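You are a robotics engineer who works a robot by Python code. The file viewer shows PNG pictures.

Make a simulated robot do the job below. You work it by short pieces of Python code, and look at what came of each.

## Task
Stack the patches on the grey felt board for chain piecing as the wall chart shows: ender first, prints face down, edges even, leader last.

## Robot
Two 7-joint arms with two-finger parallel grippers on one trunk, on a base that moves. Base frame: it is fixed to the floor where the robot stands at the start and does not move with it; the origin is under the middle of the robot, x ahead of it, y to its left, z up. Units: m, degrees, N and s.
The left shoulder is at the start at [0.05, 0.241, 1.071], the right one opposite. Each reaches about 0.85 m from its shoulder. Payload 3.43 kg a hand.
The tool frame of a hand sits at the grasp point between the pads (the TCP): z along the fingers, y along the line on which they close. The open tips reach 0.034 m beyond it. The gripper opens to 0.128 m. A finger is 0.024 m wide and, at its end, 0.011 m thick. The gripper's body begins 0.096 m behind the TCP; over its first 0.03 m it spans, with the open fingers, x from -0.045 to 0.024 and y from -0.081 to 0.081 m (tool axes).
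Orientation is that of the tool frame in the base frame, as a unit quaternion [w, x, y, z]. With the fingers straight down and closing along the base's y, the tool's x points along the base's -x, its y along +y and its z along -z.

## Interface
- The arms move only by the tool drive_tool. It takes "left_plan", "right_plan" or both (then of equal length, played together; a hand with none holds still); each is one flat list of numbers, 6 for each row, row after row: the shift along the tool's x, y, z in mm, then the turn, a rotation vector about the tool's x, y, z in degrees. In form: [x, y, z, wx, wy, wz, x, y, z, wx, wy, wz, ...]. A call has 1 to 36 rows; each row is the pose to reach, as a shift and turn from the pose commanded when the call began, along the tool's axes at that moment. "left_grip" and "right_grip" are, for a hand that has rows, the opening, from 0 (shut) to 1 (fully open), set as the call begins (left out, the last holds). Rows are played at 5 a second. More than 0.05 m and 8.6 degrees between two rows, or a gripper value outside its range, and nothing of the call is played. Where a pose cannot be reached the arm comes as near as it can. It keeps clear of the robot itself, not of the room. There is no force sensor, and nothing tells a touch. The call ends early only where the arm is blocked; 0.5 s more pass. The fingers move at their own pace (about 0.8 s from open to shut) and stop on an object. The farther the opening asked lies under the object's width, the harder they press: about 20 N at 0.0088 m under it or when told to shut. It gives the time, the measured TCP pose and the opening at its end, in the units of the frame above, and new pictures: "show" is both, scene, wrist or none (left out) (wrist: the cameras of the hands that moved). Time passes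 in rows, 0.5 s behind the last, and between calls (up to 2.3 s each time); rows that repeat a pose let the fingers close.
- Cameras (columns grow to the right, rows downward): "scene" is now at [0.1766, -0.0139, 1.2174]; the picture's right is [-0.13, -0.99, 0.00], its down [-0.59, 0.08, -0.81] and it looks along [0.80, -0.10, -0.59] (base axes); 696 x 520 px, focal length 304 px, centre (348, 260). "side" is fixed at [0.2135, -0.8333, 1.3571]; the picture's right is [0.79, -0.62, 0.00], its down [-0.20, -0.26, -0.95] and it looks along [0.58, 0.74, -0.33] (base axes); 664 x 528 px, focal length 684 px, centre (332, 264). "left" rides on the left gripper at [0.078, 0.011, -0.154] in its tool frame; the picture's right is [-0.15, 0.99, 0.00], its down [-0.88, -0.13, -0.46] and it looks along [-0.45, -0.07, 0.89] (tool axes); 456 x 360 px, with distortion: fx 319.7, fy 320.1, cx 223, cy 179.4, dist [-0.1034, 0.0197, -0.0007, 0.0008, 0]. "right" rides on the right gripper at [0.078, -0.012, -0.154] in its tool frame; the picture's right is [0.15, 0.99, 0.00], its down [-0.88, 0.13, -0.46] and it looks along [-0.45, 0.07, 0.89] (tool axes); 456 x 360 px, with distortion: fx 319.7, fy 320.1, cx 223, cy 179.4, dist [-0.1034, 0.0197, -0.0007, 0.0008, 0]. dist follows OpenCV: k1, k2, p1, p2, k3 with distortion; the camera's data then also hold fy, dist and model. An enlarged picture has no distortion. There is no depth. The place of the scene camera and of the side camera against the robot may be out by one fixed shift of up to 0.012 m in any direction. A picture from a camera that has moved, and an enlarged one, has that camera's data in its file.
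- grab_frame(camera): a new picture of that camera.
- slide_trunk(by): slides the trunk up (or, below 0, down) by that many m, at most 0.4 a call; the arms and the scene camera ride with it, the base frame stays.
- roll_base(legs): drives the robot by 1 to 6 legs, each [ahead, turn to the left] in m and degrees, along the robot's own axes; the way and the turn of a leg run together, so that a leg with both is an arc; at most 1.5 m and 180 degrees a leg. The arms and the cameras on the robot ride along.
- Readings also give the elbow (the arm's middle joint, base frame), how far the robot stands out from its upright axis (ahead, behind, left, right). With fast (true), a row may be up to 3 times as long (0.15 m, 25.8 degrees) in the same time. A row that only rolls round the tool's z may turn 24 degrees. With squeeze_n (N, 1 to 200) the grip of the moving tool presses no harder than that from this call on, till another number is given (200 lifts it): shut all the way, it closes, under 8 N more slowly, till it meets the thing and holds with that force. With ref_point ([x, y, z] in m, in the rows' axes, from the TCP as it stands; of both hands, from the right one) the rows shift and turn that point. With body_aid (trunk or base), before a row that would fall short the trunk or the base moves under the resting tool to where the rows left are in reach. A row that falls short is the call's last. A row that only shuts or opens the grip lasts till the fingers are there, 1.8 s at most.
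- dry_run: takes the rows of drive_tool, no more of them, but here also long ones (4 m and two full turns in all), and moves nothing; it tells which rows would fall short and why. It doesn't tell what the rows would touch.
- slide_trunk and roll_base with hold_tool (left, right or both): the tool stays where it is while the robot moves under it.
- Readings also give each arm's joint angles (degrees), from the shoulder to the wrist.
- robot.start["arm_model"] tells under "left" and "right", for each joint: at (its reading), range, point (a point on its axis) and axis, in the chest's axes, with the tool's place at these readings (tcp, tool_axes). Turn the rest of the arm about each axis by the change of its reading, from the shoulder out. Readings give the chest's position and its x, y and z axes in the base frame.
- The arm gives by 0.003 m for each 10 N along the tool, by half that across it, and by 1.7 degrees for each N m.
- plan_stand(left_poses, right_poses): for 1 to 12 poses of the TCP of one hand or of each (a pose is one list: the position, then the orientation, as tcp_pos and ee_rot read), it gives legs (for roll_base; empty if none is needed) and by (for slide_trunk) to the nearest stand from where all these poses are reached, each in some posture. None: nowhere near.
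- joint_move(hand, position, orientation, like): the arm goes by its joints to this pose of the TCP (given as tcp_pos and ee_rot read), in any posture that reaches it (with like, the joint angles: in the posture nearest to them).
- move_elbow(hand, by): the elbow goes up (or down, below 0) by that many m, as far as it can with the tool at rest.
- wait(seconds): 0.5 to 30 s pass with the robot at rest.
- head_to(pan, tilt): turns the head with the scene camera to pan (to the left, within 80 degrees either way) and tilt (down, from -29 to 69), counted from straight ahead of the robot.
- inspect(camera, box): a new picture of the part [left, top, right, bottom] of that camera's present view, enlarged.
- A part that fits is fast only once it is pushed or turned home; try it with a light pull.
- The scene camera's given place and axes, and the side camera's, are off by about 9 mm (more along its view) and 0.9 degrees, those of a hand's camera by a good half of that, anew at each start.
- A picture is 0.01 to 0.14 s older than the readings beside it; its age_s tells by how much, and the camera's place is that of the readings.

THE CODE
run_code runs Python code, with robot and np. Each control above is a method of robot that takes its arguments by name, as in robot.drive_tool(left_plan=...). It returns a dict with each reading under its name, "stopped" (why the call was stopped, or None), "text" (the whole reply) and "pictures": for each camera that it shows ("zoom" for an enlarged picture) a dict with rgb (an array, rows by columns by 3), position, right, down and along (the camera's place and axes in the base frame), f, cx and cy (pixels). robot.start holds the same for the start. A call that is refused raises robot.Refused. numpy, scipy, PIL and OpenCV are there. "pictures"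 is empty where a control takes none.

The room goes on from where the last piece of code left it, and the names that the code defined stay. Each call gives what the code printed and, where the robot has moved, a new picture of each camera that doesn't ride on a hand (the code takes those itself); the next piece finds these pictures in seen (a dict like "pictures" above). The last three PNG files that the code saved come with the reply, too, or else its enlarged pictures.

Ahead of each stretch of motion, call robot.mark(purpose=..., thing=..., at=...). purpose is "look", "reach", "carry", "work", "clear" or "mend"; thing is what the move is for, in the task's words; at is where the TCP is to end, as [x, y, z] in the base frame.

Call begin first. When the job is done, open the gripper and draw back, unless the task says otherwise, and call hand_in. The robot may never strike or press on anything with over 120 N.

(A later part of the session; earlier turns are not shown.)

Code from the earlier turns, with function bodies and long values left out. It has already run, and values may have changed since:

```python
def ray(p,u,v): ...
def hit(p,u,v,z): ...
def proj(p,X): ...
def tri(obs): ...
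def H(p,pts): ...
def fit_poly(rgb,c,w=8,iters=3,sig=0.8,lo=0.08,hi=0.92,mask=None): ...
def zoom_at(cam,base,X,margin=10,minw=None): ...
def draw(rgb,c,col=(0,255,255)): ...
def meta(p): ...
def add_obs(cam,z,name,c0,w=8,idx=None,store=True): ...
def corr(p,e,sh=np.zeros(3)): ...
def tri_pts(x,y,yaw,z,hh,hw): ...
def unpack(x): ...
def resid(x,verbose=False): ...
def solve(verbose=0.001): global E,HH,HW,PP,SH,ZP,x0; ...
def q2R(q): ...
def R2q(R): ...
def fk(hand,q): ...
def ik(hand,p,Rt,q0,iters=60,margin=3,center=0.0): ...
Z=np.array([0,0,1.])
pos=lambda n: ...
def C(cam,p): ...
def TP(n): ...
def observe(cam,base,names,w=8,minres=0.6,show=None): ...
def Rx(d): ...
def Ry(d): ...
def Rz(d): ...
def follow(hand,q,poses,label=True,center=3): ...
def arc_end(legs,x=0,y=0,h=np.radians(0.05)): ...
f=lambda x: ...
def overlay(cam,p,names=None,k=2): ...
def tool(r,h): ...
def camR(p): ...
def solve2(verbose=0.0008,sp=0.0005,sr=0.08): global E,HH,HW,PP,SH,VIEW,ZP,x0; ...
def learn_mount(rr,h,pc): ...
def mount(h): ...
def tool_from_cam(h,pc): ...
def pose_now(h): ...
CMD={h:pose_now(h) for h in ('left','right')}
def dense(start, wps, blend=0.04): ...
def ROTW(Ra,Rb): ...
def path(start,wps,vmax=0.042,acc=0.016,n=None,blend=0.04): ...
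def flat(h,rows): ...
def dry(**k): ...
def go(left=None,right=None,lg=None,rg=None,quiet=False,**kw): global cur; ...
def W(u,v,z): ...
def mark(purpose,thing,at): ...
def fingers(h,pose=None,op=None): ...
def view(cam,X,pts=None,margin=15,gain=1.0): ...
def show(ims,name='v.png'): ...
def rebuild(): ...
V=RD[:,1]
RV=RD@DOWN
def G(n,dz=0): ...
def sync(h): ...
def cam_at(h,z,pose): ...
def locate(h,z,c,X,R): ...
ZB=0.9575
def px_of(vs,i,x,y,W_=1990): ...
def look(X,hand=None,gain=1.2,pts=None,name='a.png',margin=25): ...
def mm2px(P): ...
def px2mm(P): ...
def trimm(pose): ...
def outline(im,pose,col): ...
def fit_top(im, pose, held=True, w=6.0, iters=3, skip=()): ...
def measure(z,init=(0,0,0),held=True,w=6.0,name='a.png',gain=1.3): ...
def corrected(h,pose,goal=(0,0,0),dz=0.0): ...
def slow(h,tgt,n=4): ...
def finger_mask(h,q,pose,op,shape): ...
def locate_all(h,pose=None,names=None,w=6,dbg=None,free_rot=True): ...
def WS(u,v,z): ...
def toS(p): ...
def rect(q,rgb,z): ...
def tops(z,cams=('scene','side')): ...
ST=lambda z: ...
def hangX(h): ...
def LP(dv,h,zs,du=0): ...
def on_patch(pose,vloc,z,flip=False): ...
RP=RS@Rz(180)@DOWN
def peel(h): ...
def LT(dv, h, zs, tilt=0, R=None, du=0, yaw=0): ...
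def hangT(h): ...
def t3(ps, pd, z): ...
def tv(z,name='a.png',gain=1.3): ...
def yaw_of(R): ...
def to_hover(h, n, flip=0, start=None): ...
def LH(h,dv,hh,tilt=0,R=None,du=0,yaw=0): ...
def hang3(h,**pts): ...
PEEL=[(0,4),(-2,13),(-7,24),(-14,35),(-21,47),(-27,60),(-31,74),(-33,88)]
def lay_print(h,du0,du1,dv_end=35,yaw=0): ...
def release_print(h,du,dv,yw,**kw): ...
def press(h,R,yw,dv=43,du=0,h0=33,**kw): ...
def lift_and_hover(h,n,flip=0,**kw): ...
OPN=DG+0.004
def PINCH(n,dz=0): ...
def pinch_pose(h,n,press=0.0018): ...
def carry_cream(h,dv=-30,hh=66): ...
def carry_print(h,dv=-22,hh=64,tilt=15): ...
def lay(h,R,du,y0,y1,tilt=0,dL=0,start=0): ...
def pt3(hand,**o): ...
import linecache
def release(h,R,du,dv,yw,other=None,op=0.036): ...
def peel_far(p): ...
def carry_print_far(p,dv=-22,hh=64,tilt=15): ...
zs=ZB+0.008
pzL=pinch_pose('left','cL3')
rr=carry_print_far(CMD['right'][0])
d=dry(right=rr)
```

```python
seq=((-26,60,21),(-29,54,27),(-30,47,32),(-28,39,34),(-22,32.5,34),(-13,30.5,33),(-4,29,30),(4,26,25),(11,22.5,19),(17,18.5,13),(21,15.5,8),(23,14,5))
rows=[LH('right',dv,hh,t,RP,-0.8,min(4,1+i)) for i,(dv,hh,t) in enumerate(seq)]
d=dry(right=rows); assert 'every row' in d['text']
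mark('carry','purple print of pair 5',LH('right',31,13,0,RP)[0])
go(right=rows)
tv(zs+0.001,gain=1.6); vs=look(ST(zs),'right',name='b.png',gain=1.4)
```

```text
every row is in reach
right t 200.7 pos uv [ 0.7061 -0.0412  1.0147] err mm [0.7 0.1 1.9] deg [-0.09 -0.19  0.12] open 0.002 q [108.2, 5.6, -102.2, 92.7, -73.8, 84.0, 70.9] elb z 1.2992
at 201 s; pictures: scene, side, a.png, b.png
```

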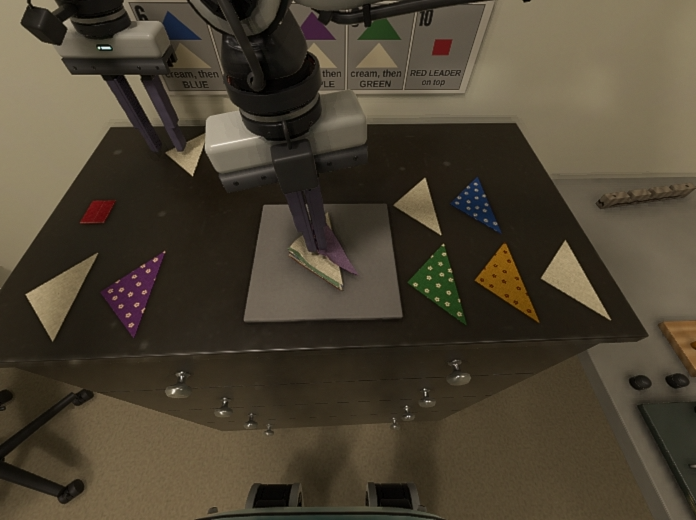

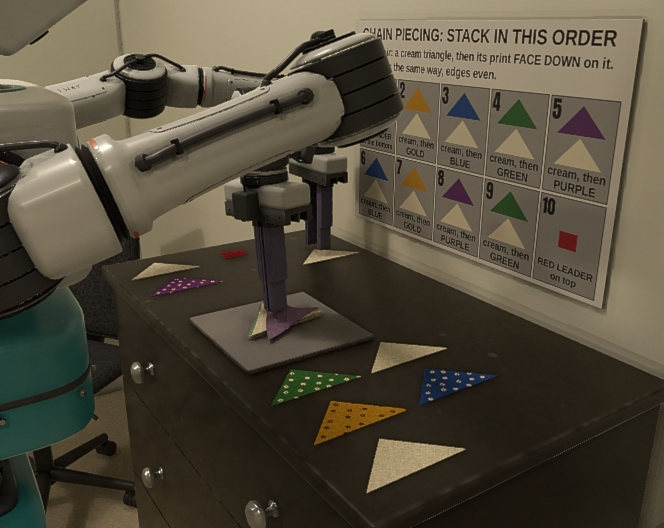

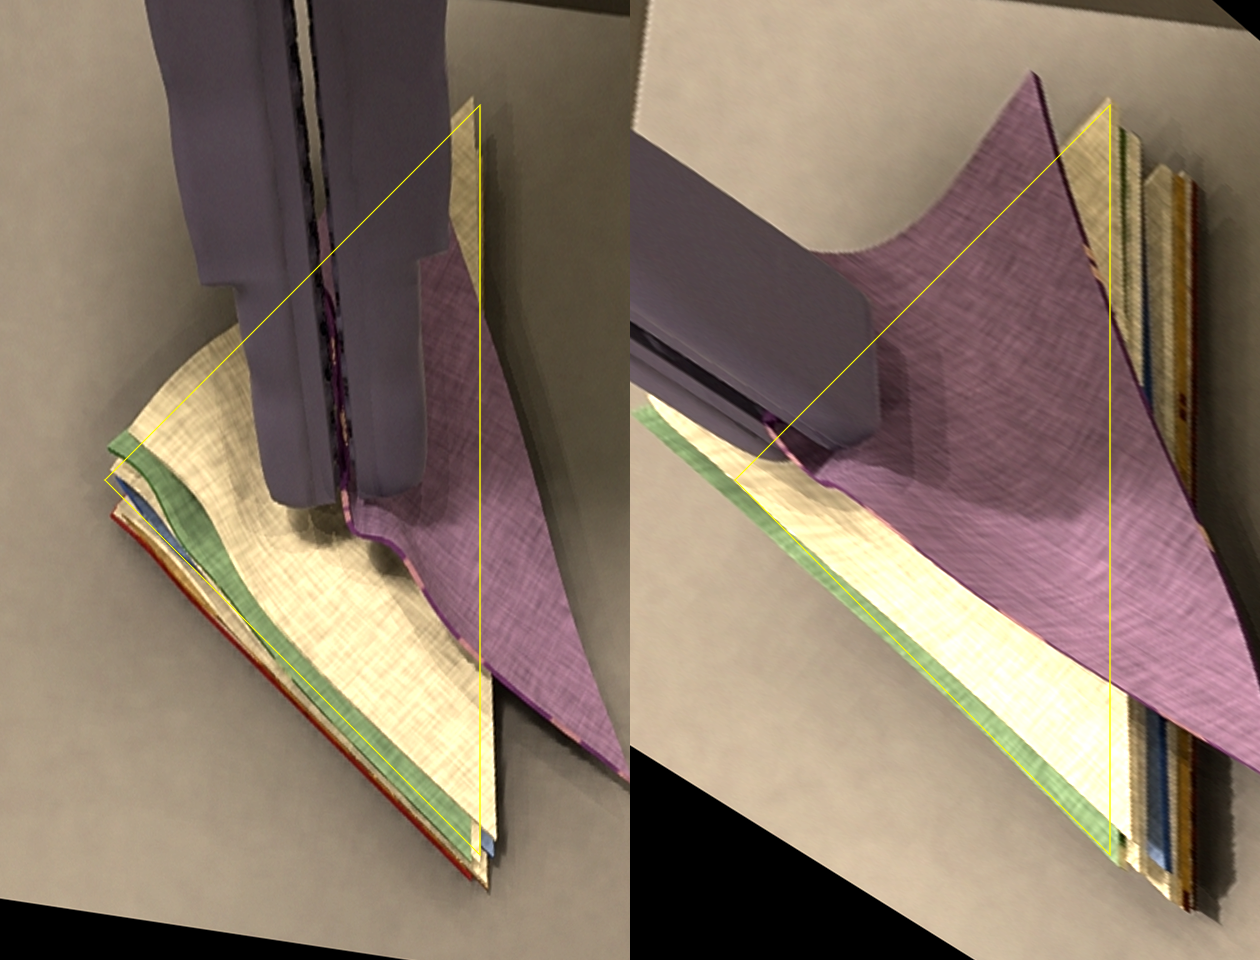

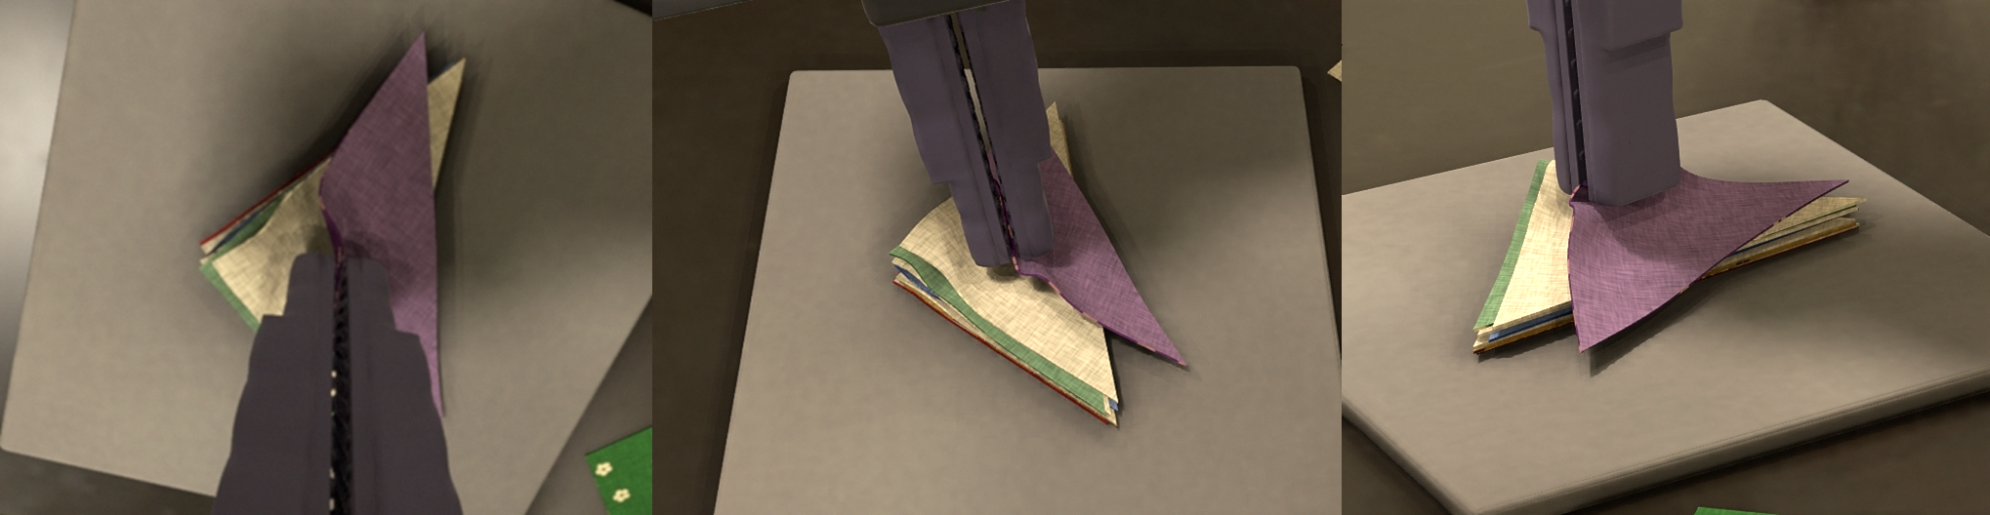

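```python
pt3('right',s=(1186,367),d=(1582,351)); pt3('right',h=(423,33),d=(1848,181))
rows=[LH('right',dv,hh,t,RP,du,yw) for dv,hh,t,du,yw in ((23.5,13.3,4,-0.6,0),(24.3,12.6,3,-0.3,-6),(25,12,2,0,-12),(25.7,12,1,0,-17),(26,12,0,0,-20))]
d=dry(right=rows); assert 'every row' in d['text']
go(right=rows)
tv(zs+0.001,gain=1.6); vs=look(ST(zs),'right',name='b.png',gain=1.4)
```

```text
[-48.8 -25.6  -1.3] [0.6 0.6]
[69.  13.5  0.2] [0.4 0.4]
every row is in reach
right t 202.1 pos uv [ 0.7077 -0.0418  1.0097] err mm [ 1.3 -0.7 -1.3] deg [0.11 0.1  0.06] open 0.002 q [108.2, 9.3, -102.9, 94.9, -72.6, 78.9, 93.1] elb z 1.2976
at 202 s; pictures: scene, side, a.png, b.png
```

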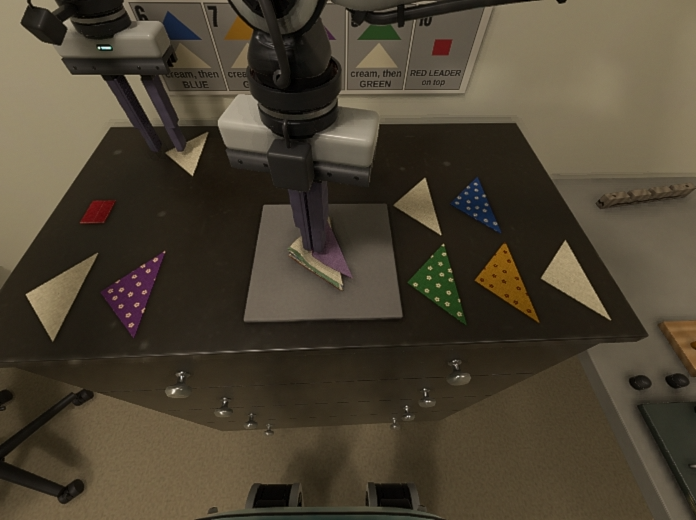

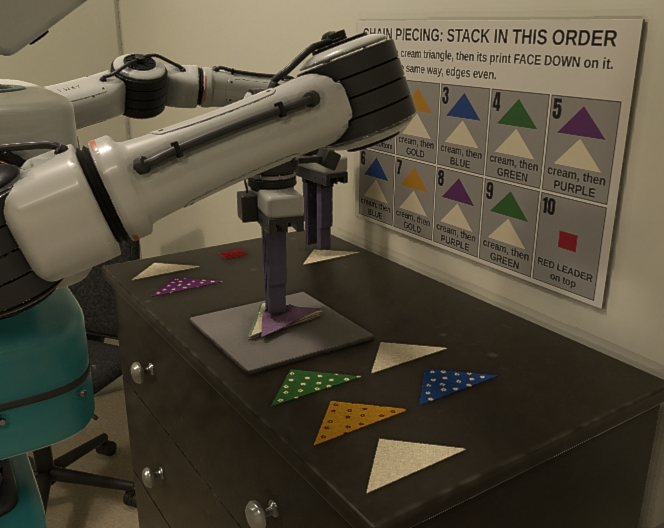

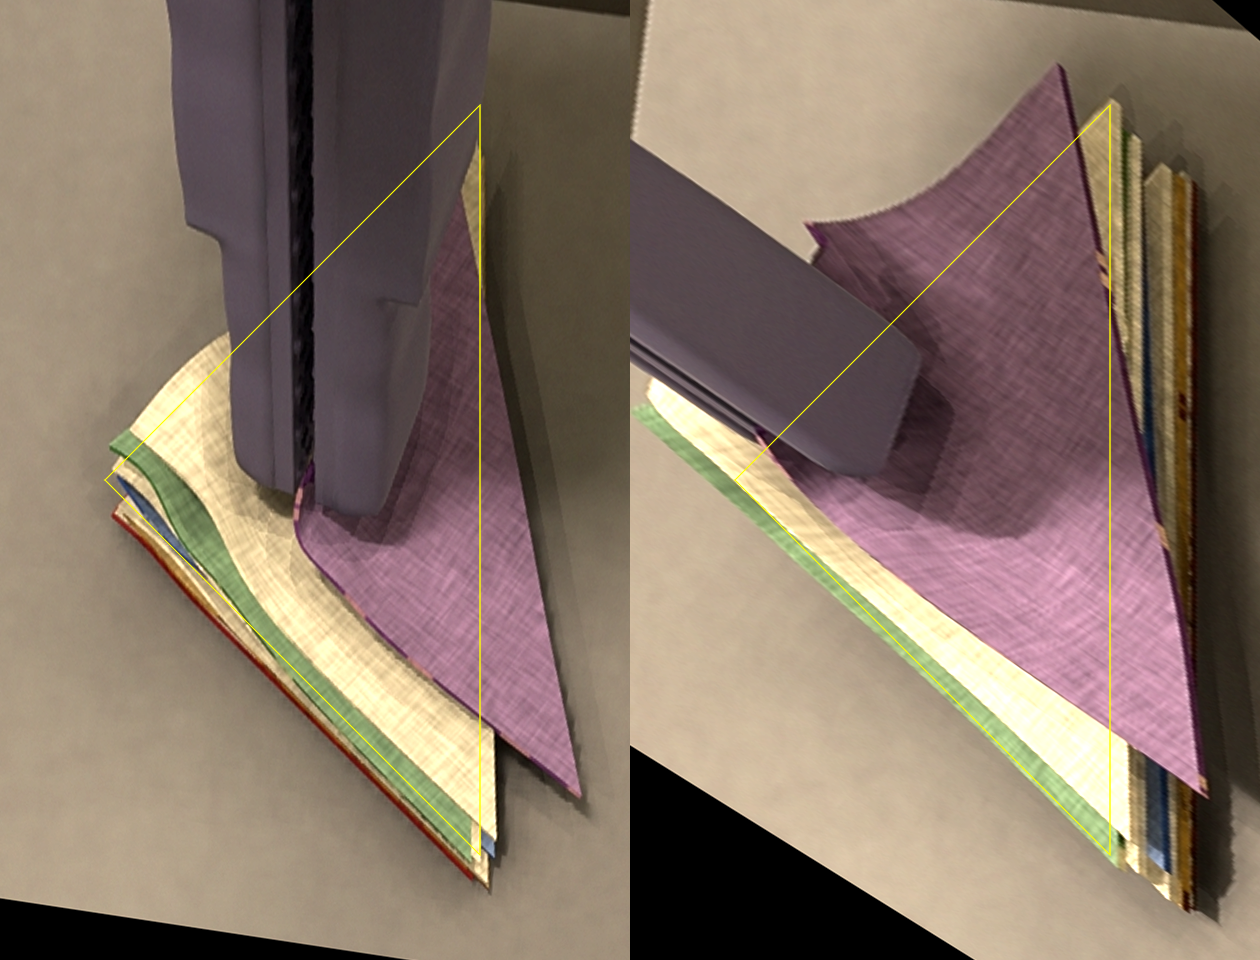

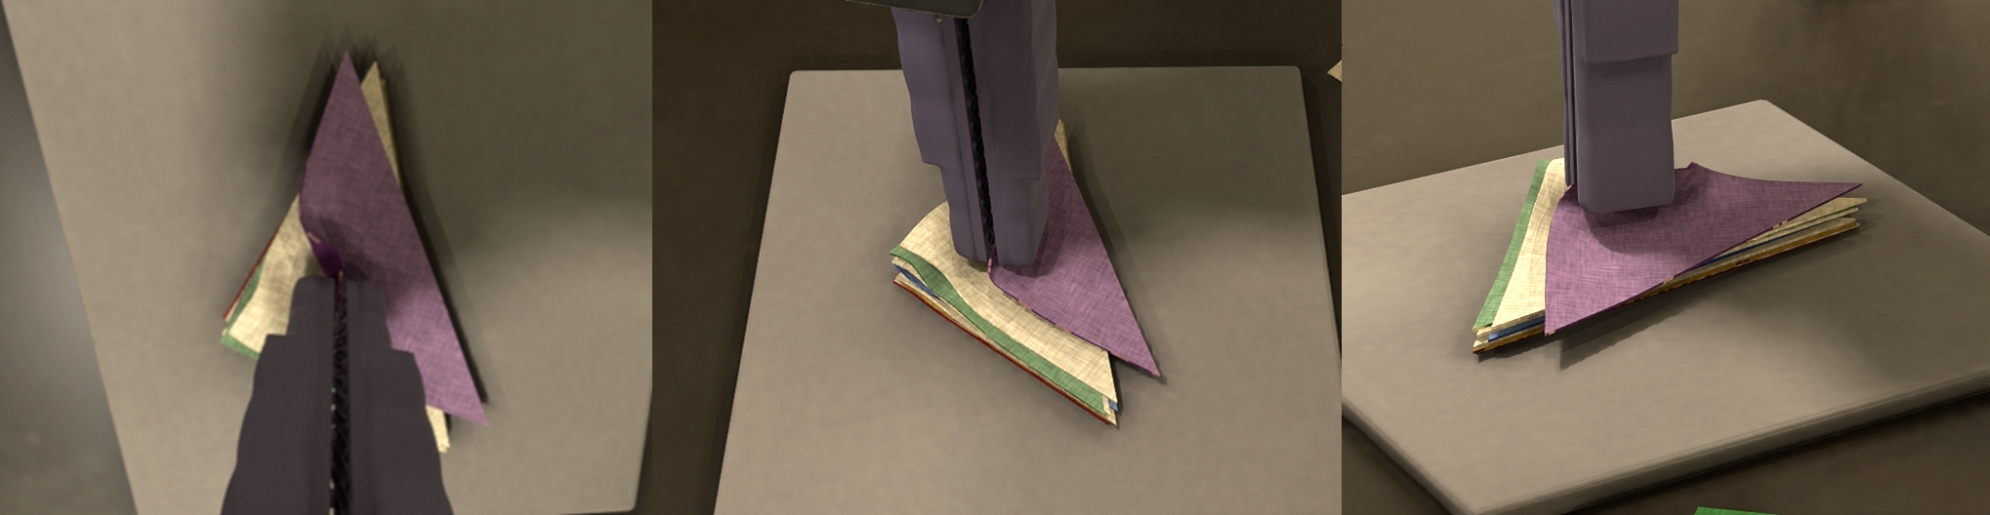

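```python
seq=((24,15,1,-15),(20,20,3,-11),(14,27,5,-8),(6,35,8,-6),(-3,43,11,-5),(-12,51,13,-4),(-19,58,15,-4),(-22,62,15,-4))
rows=[LH('right',dv,hh,t,RP,-1.7*min(1,i/4),yw) for i,(dv,hh,t,yw) in enumerate(seq)]
d=dry(right=rows); assert 'every row' in d['text']
mark('mend','purple print of pair 5',rows[-1][0])
go(right=rows)
tv(zs,'b.png',gain=1.5)
vs=look(hangT('right'),'right',margin=10,gain=1.4)
```

```text
every row is in reach
right t 204.1 pos uv [ 0.7108 -0.0813  1.0611] err mm [ 1.1 -1.1  1.2] deg [ 0.07 -0.07 -0.3 ] open 0.002 q [114.6, 4.8, -103.5, 89.7, -69.0, 94.3, 75.4] elb z 1.3313
at 204 s; pictures: scene, side, b.png, a.png
```

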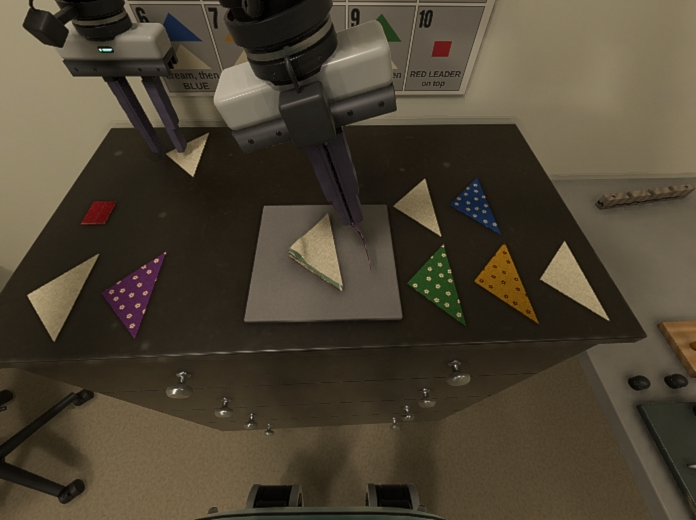

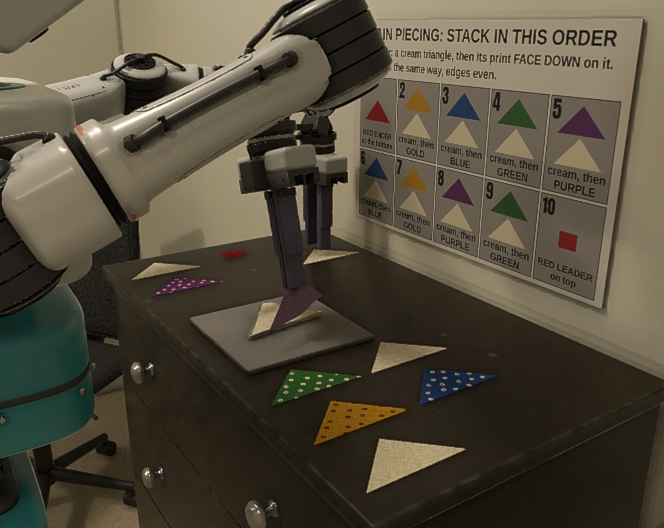

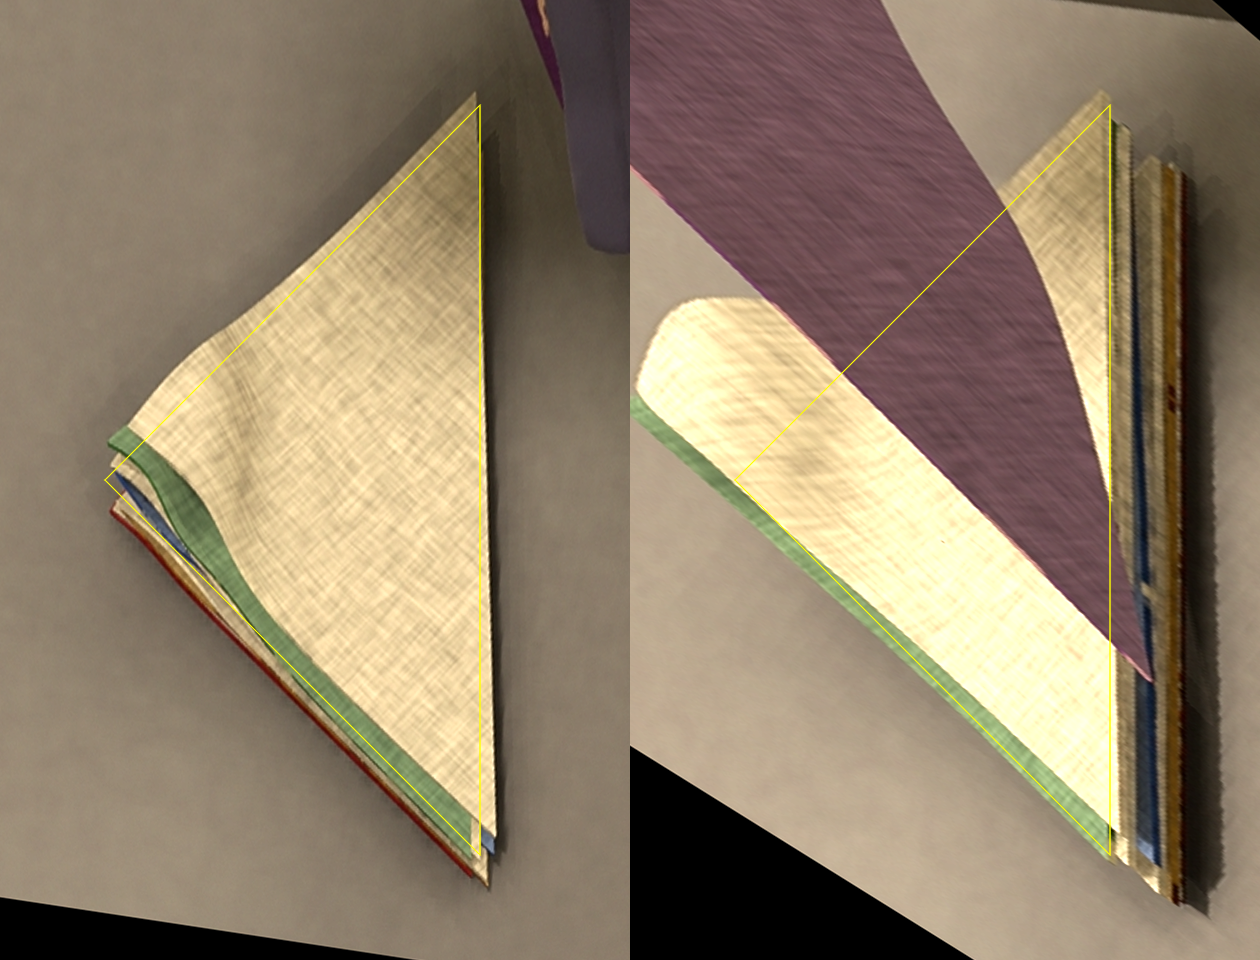

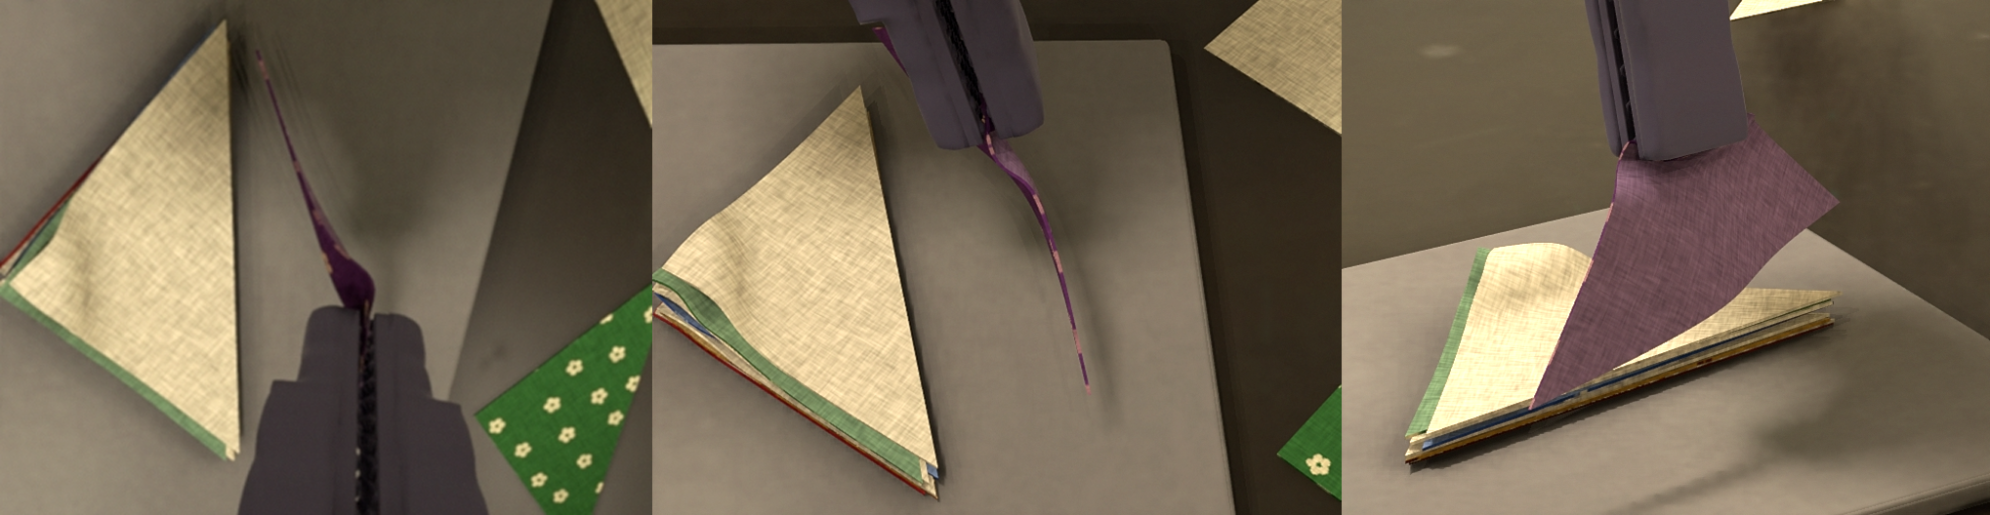

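```python
hang3('right',near={'s':(1089,393),'d':(1530,409)},far={'d':(1839,202),'h':(256,50),'s':(878,28)})
```

```text
near [-53.9 -16.7 -43.5] dist 71 res [0.2 0.2]
far [ 61.8  18.3 -35.8] dist 74 res [0.2 1.  1.1]
at 204 s; pictures: none, as the robot has not moved
```

```python
seq=((-21,57,15,-2.5,-11),(-19,50,15,-3.3,-18),(-16,43,14,-3.6,-21),(-11,36,13,-3.6,-21),(-5,31,11,-3.4,-20.5),(2,27,9,-3.1,-20),(9,22.5,7,-2.7,-19),(15,18.5,4,-2.3,-18),(19,15.5,2,-2.1,-17.5),(21,14,1,-2,-17))
rows=[LH('right',dv,hh,t,RP,du,yw) for dv,hh,t,du,yw in seq]
d=dry(right=rows); assert 'every row' in d['text']
mark('carry','purple print of pair 5',LH('right',31,13,0,RP)[0])
go(right=rows)
tv(zs+0.001,gain=1.6); vs=look(ST(zs),'right',name='b.png',gain=1.4)
```

```text
every row is in reach
right t 206.7 pos uv [ 0.7069 -0.0456  1.0135] err mm [1.8 0.1 0.5] deg [ 0.21  0.24 -0.02] open 0.002 q [108.9, 9.2, -103.6, 95.0, -71.9, 79.3, 90.0] elb z 1.3022
at 207 s; pictures: scene, side, a.png, b.png
```

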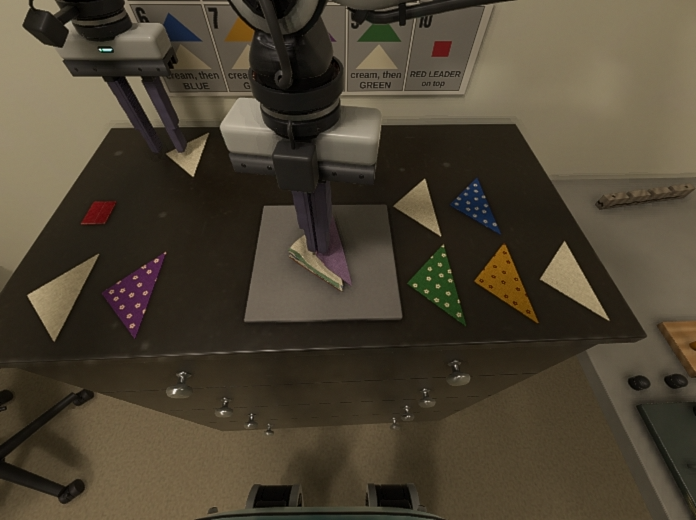

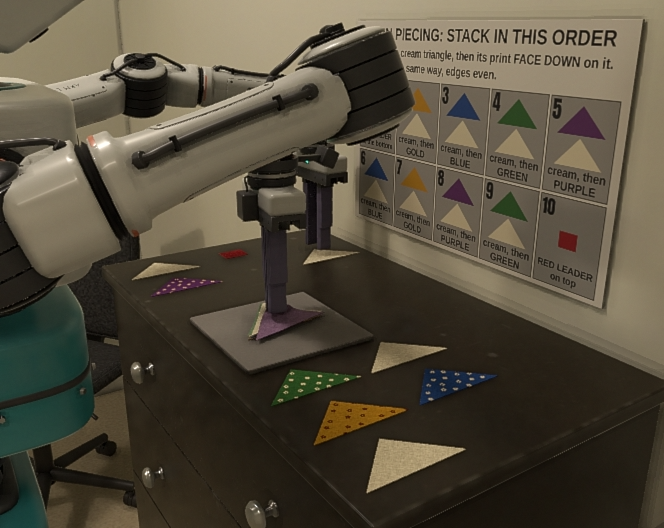

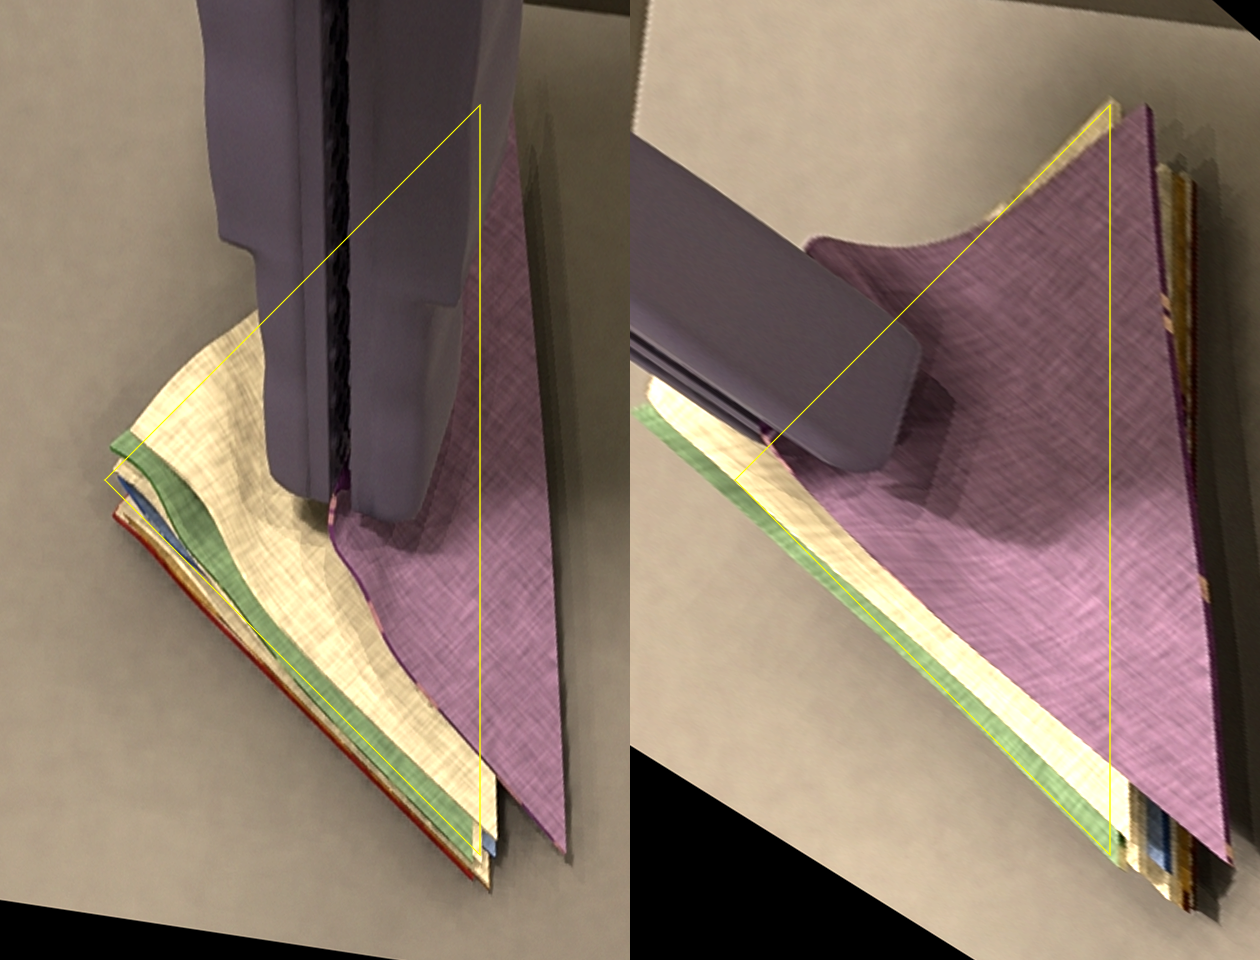

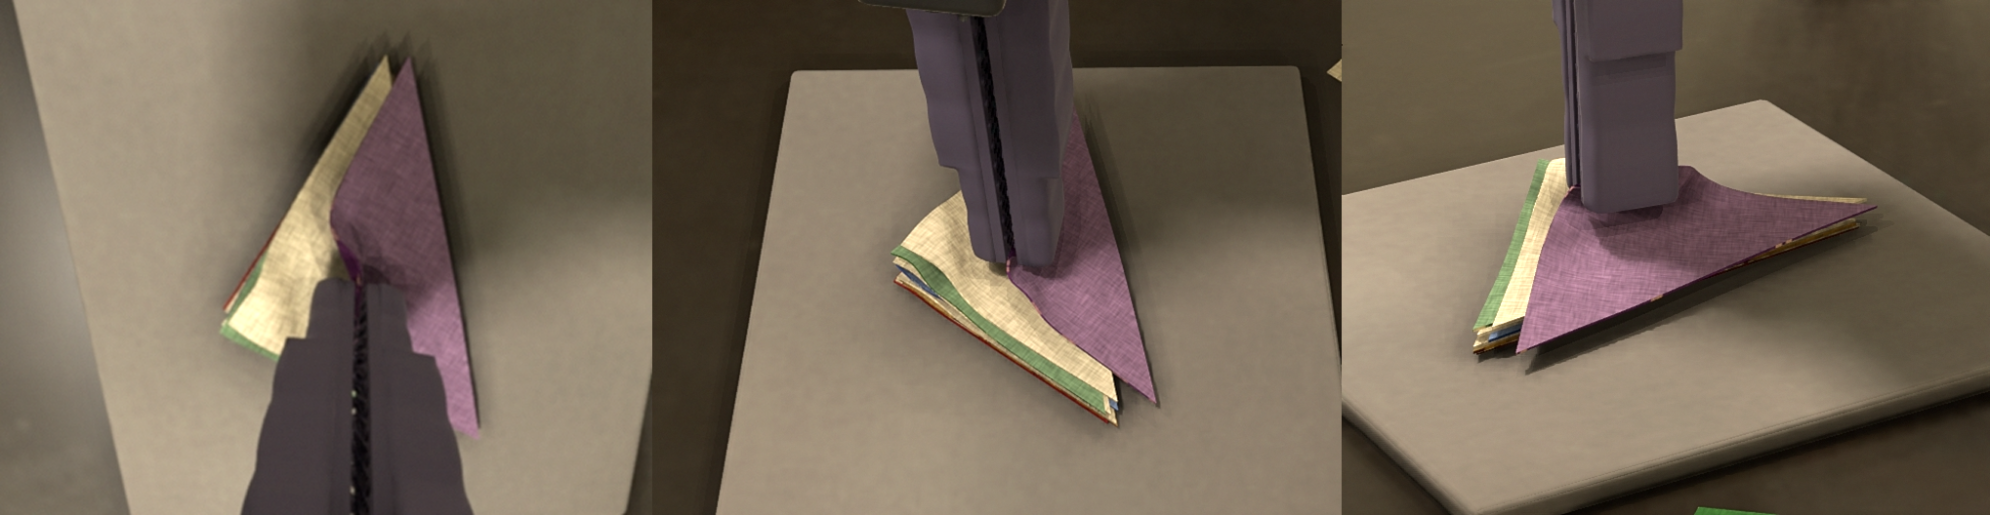

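```python
rows=[LH('right',dv,14,0,RP,du,yw) for dv,du,yw in ((22.5,-1.2,-19),(25,-0.7,-21),(27.8,-0.7,-22),(29.7,-0.8,-22))]
go(right=rows)
tv(zs+0.001,gain=1.6); vs=look(ST(zs),'right',name='b.png',gain=1.4)
```

```text
right t 207.8 pos uv [ 0.7065 -0.0365  1.0118] err mm [ 1.3  1.  -1.2] deg [-0.1   0.09 -0.11] open 0.002 q [108.9, 8.2, -103.7, 94.3, -71.6, 78.4, 95.2] elb z 1.3036
at 208 s; pictures: scene, side, a.png, b.png
```

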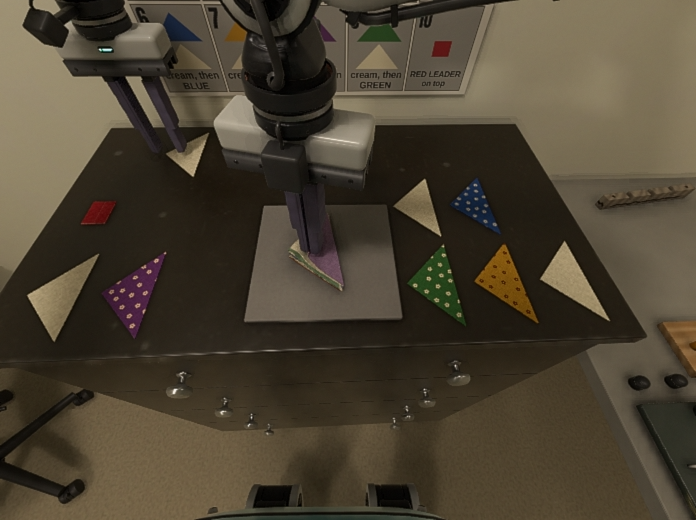

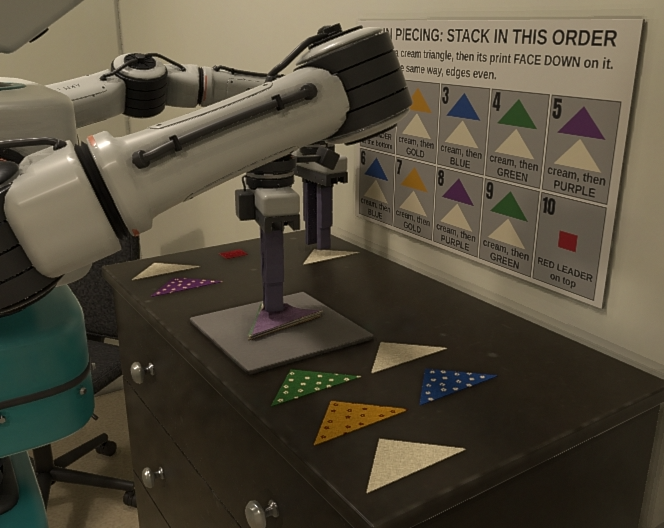

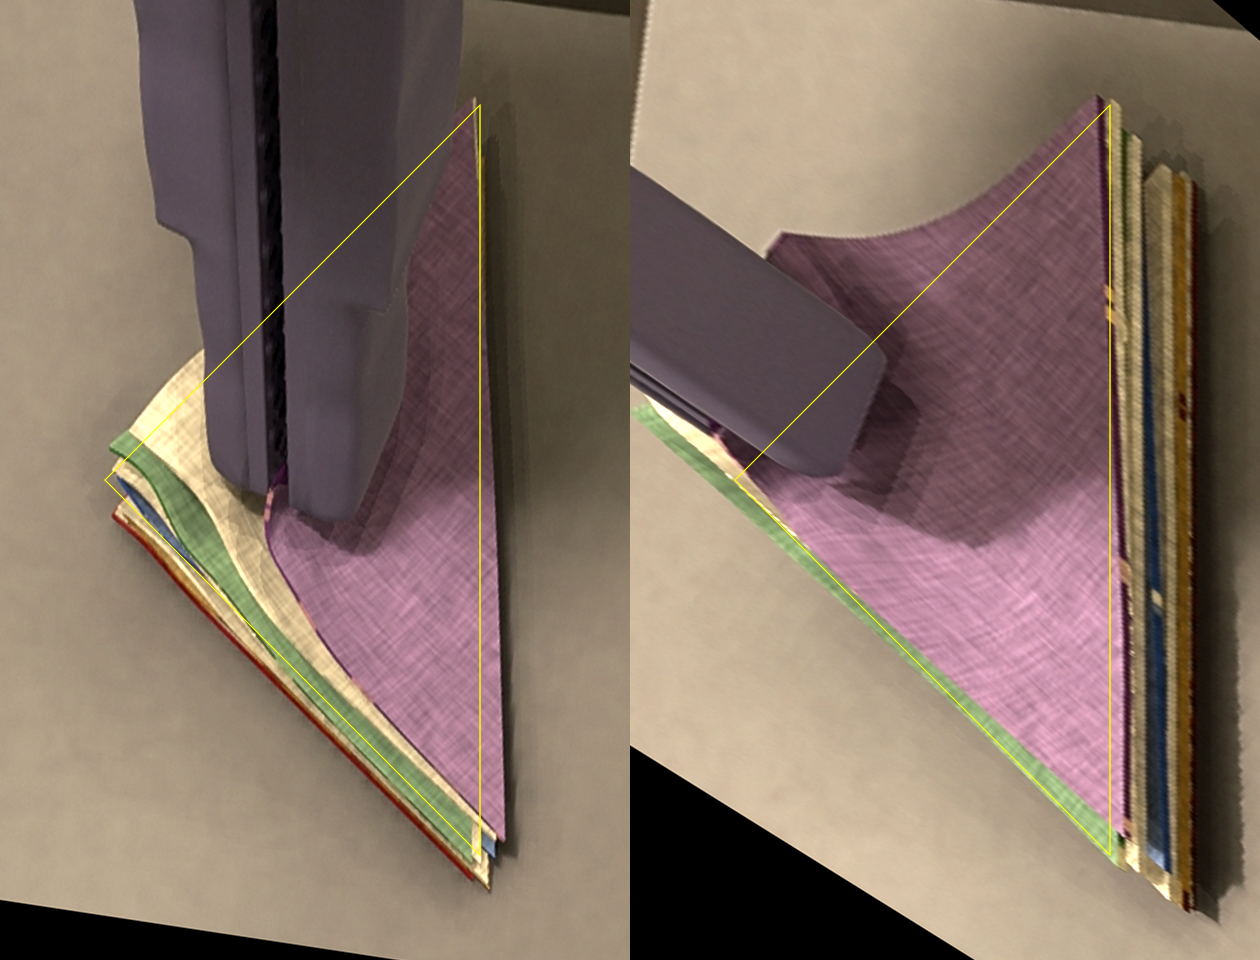

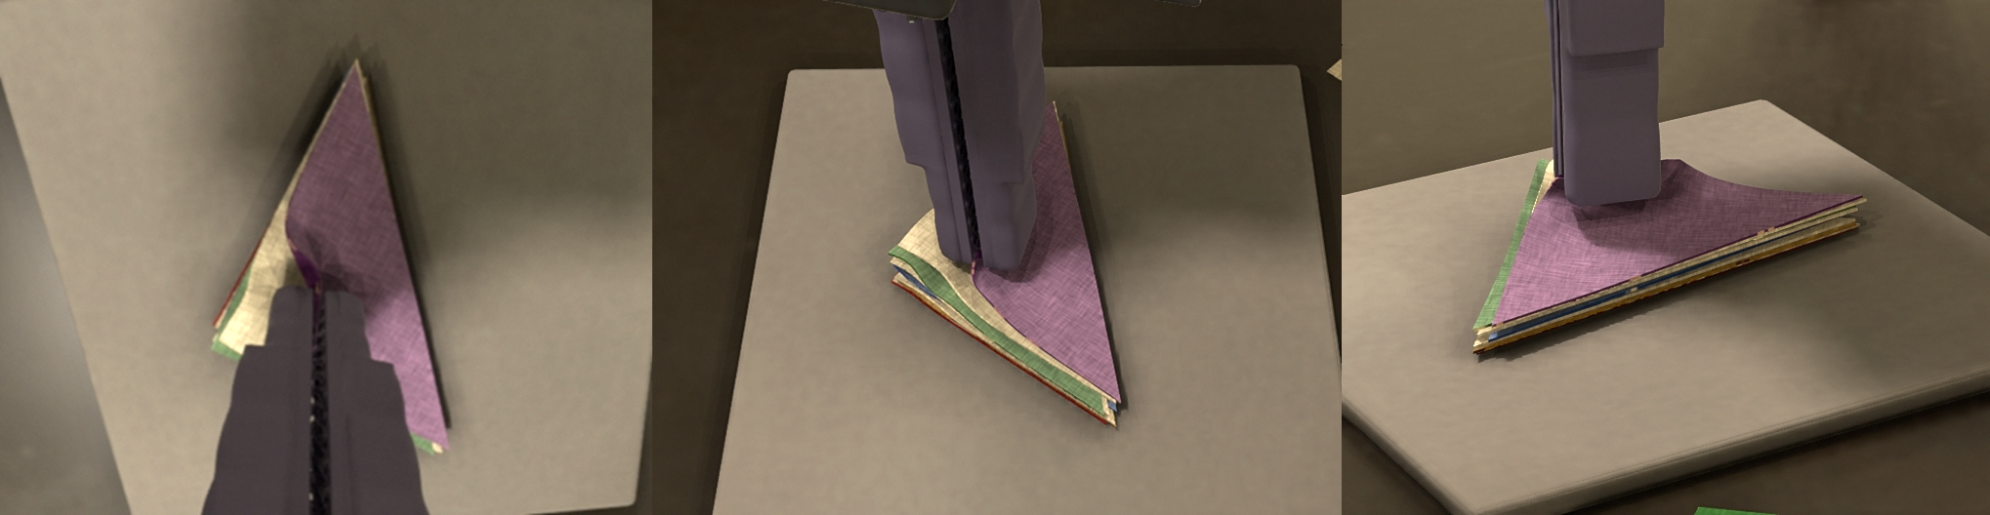

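```python
d=dry(left=path(CMD['left'],[(pzL,RV)],n=4)+[(pzL+V*dv/1000+Z*(hh+2)/1000,RV) for dv,hh in PEEL]); assert 'every row' in d['text']
mark('clear','purple print of pair 5',LH('right',35,41,0,RP)[0])
p,R_=CMD['right']
rows=[(p,R_),(p+Z*0.002,R_),LH('right',31,25,0,RP,-0.8,-20),LH('right',32,37,0,RP,-0.5,-14)]
go(right=rows,rg=0.036,left=path(CMD['left'],[(pzL,RV)],n=4),lg=OPN)
zs=ZB+0.009
tv(zs,'b.png',gain=1.6); vs=look(ST(zs),'right',gain=1.4)
```

```text
every row is in reach
left t 209.2 pos uv [0.9417 0.2151 0.9862] err mm [ 2.2 -1.6  4. ] deg [ 0.01 -0.22  0.08] open 0.0308 q [101.6, 24.1, -118.2, 44.7, 114.2, -81.4, 18.5] elb z 1.2567
right t 209.2 pos uv [ 0.7073 -0.0358  1.0362] err mm [ 2.1 -0.6  0.2] deg [ 0.03  0.07 -0.06] open 0.036 q [110.1, 8.2, -101.1, 93.1, -70.3, 81.4, 86.8] elb z 1.3079
at 209 s; pictures: scene, side, b.png, a.png
```

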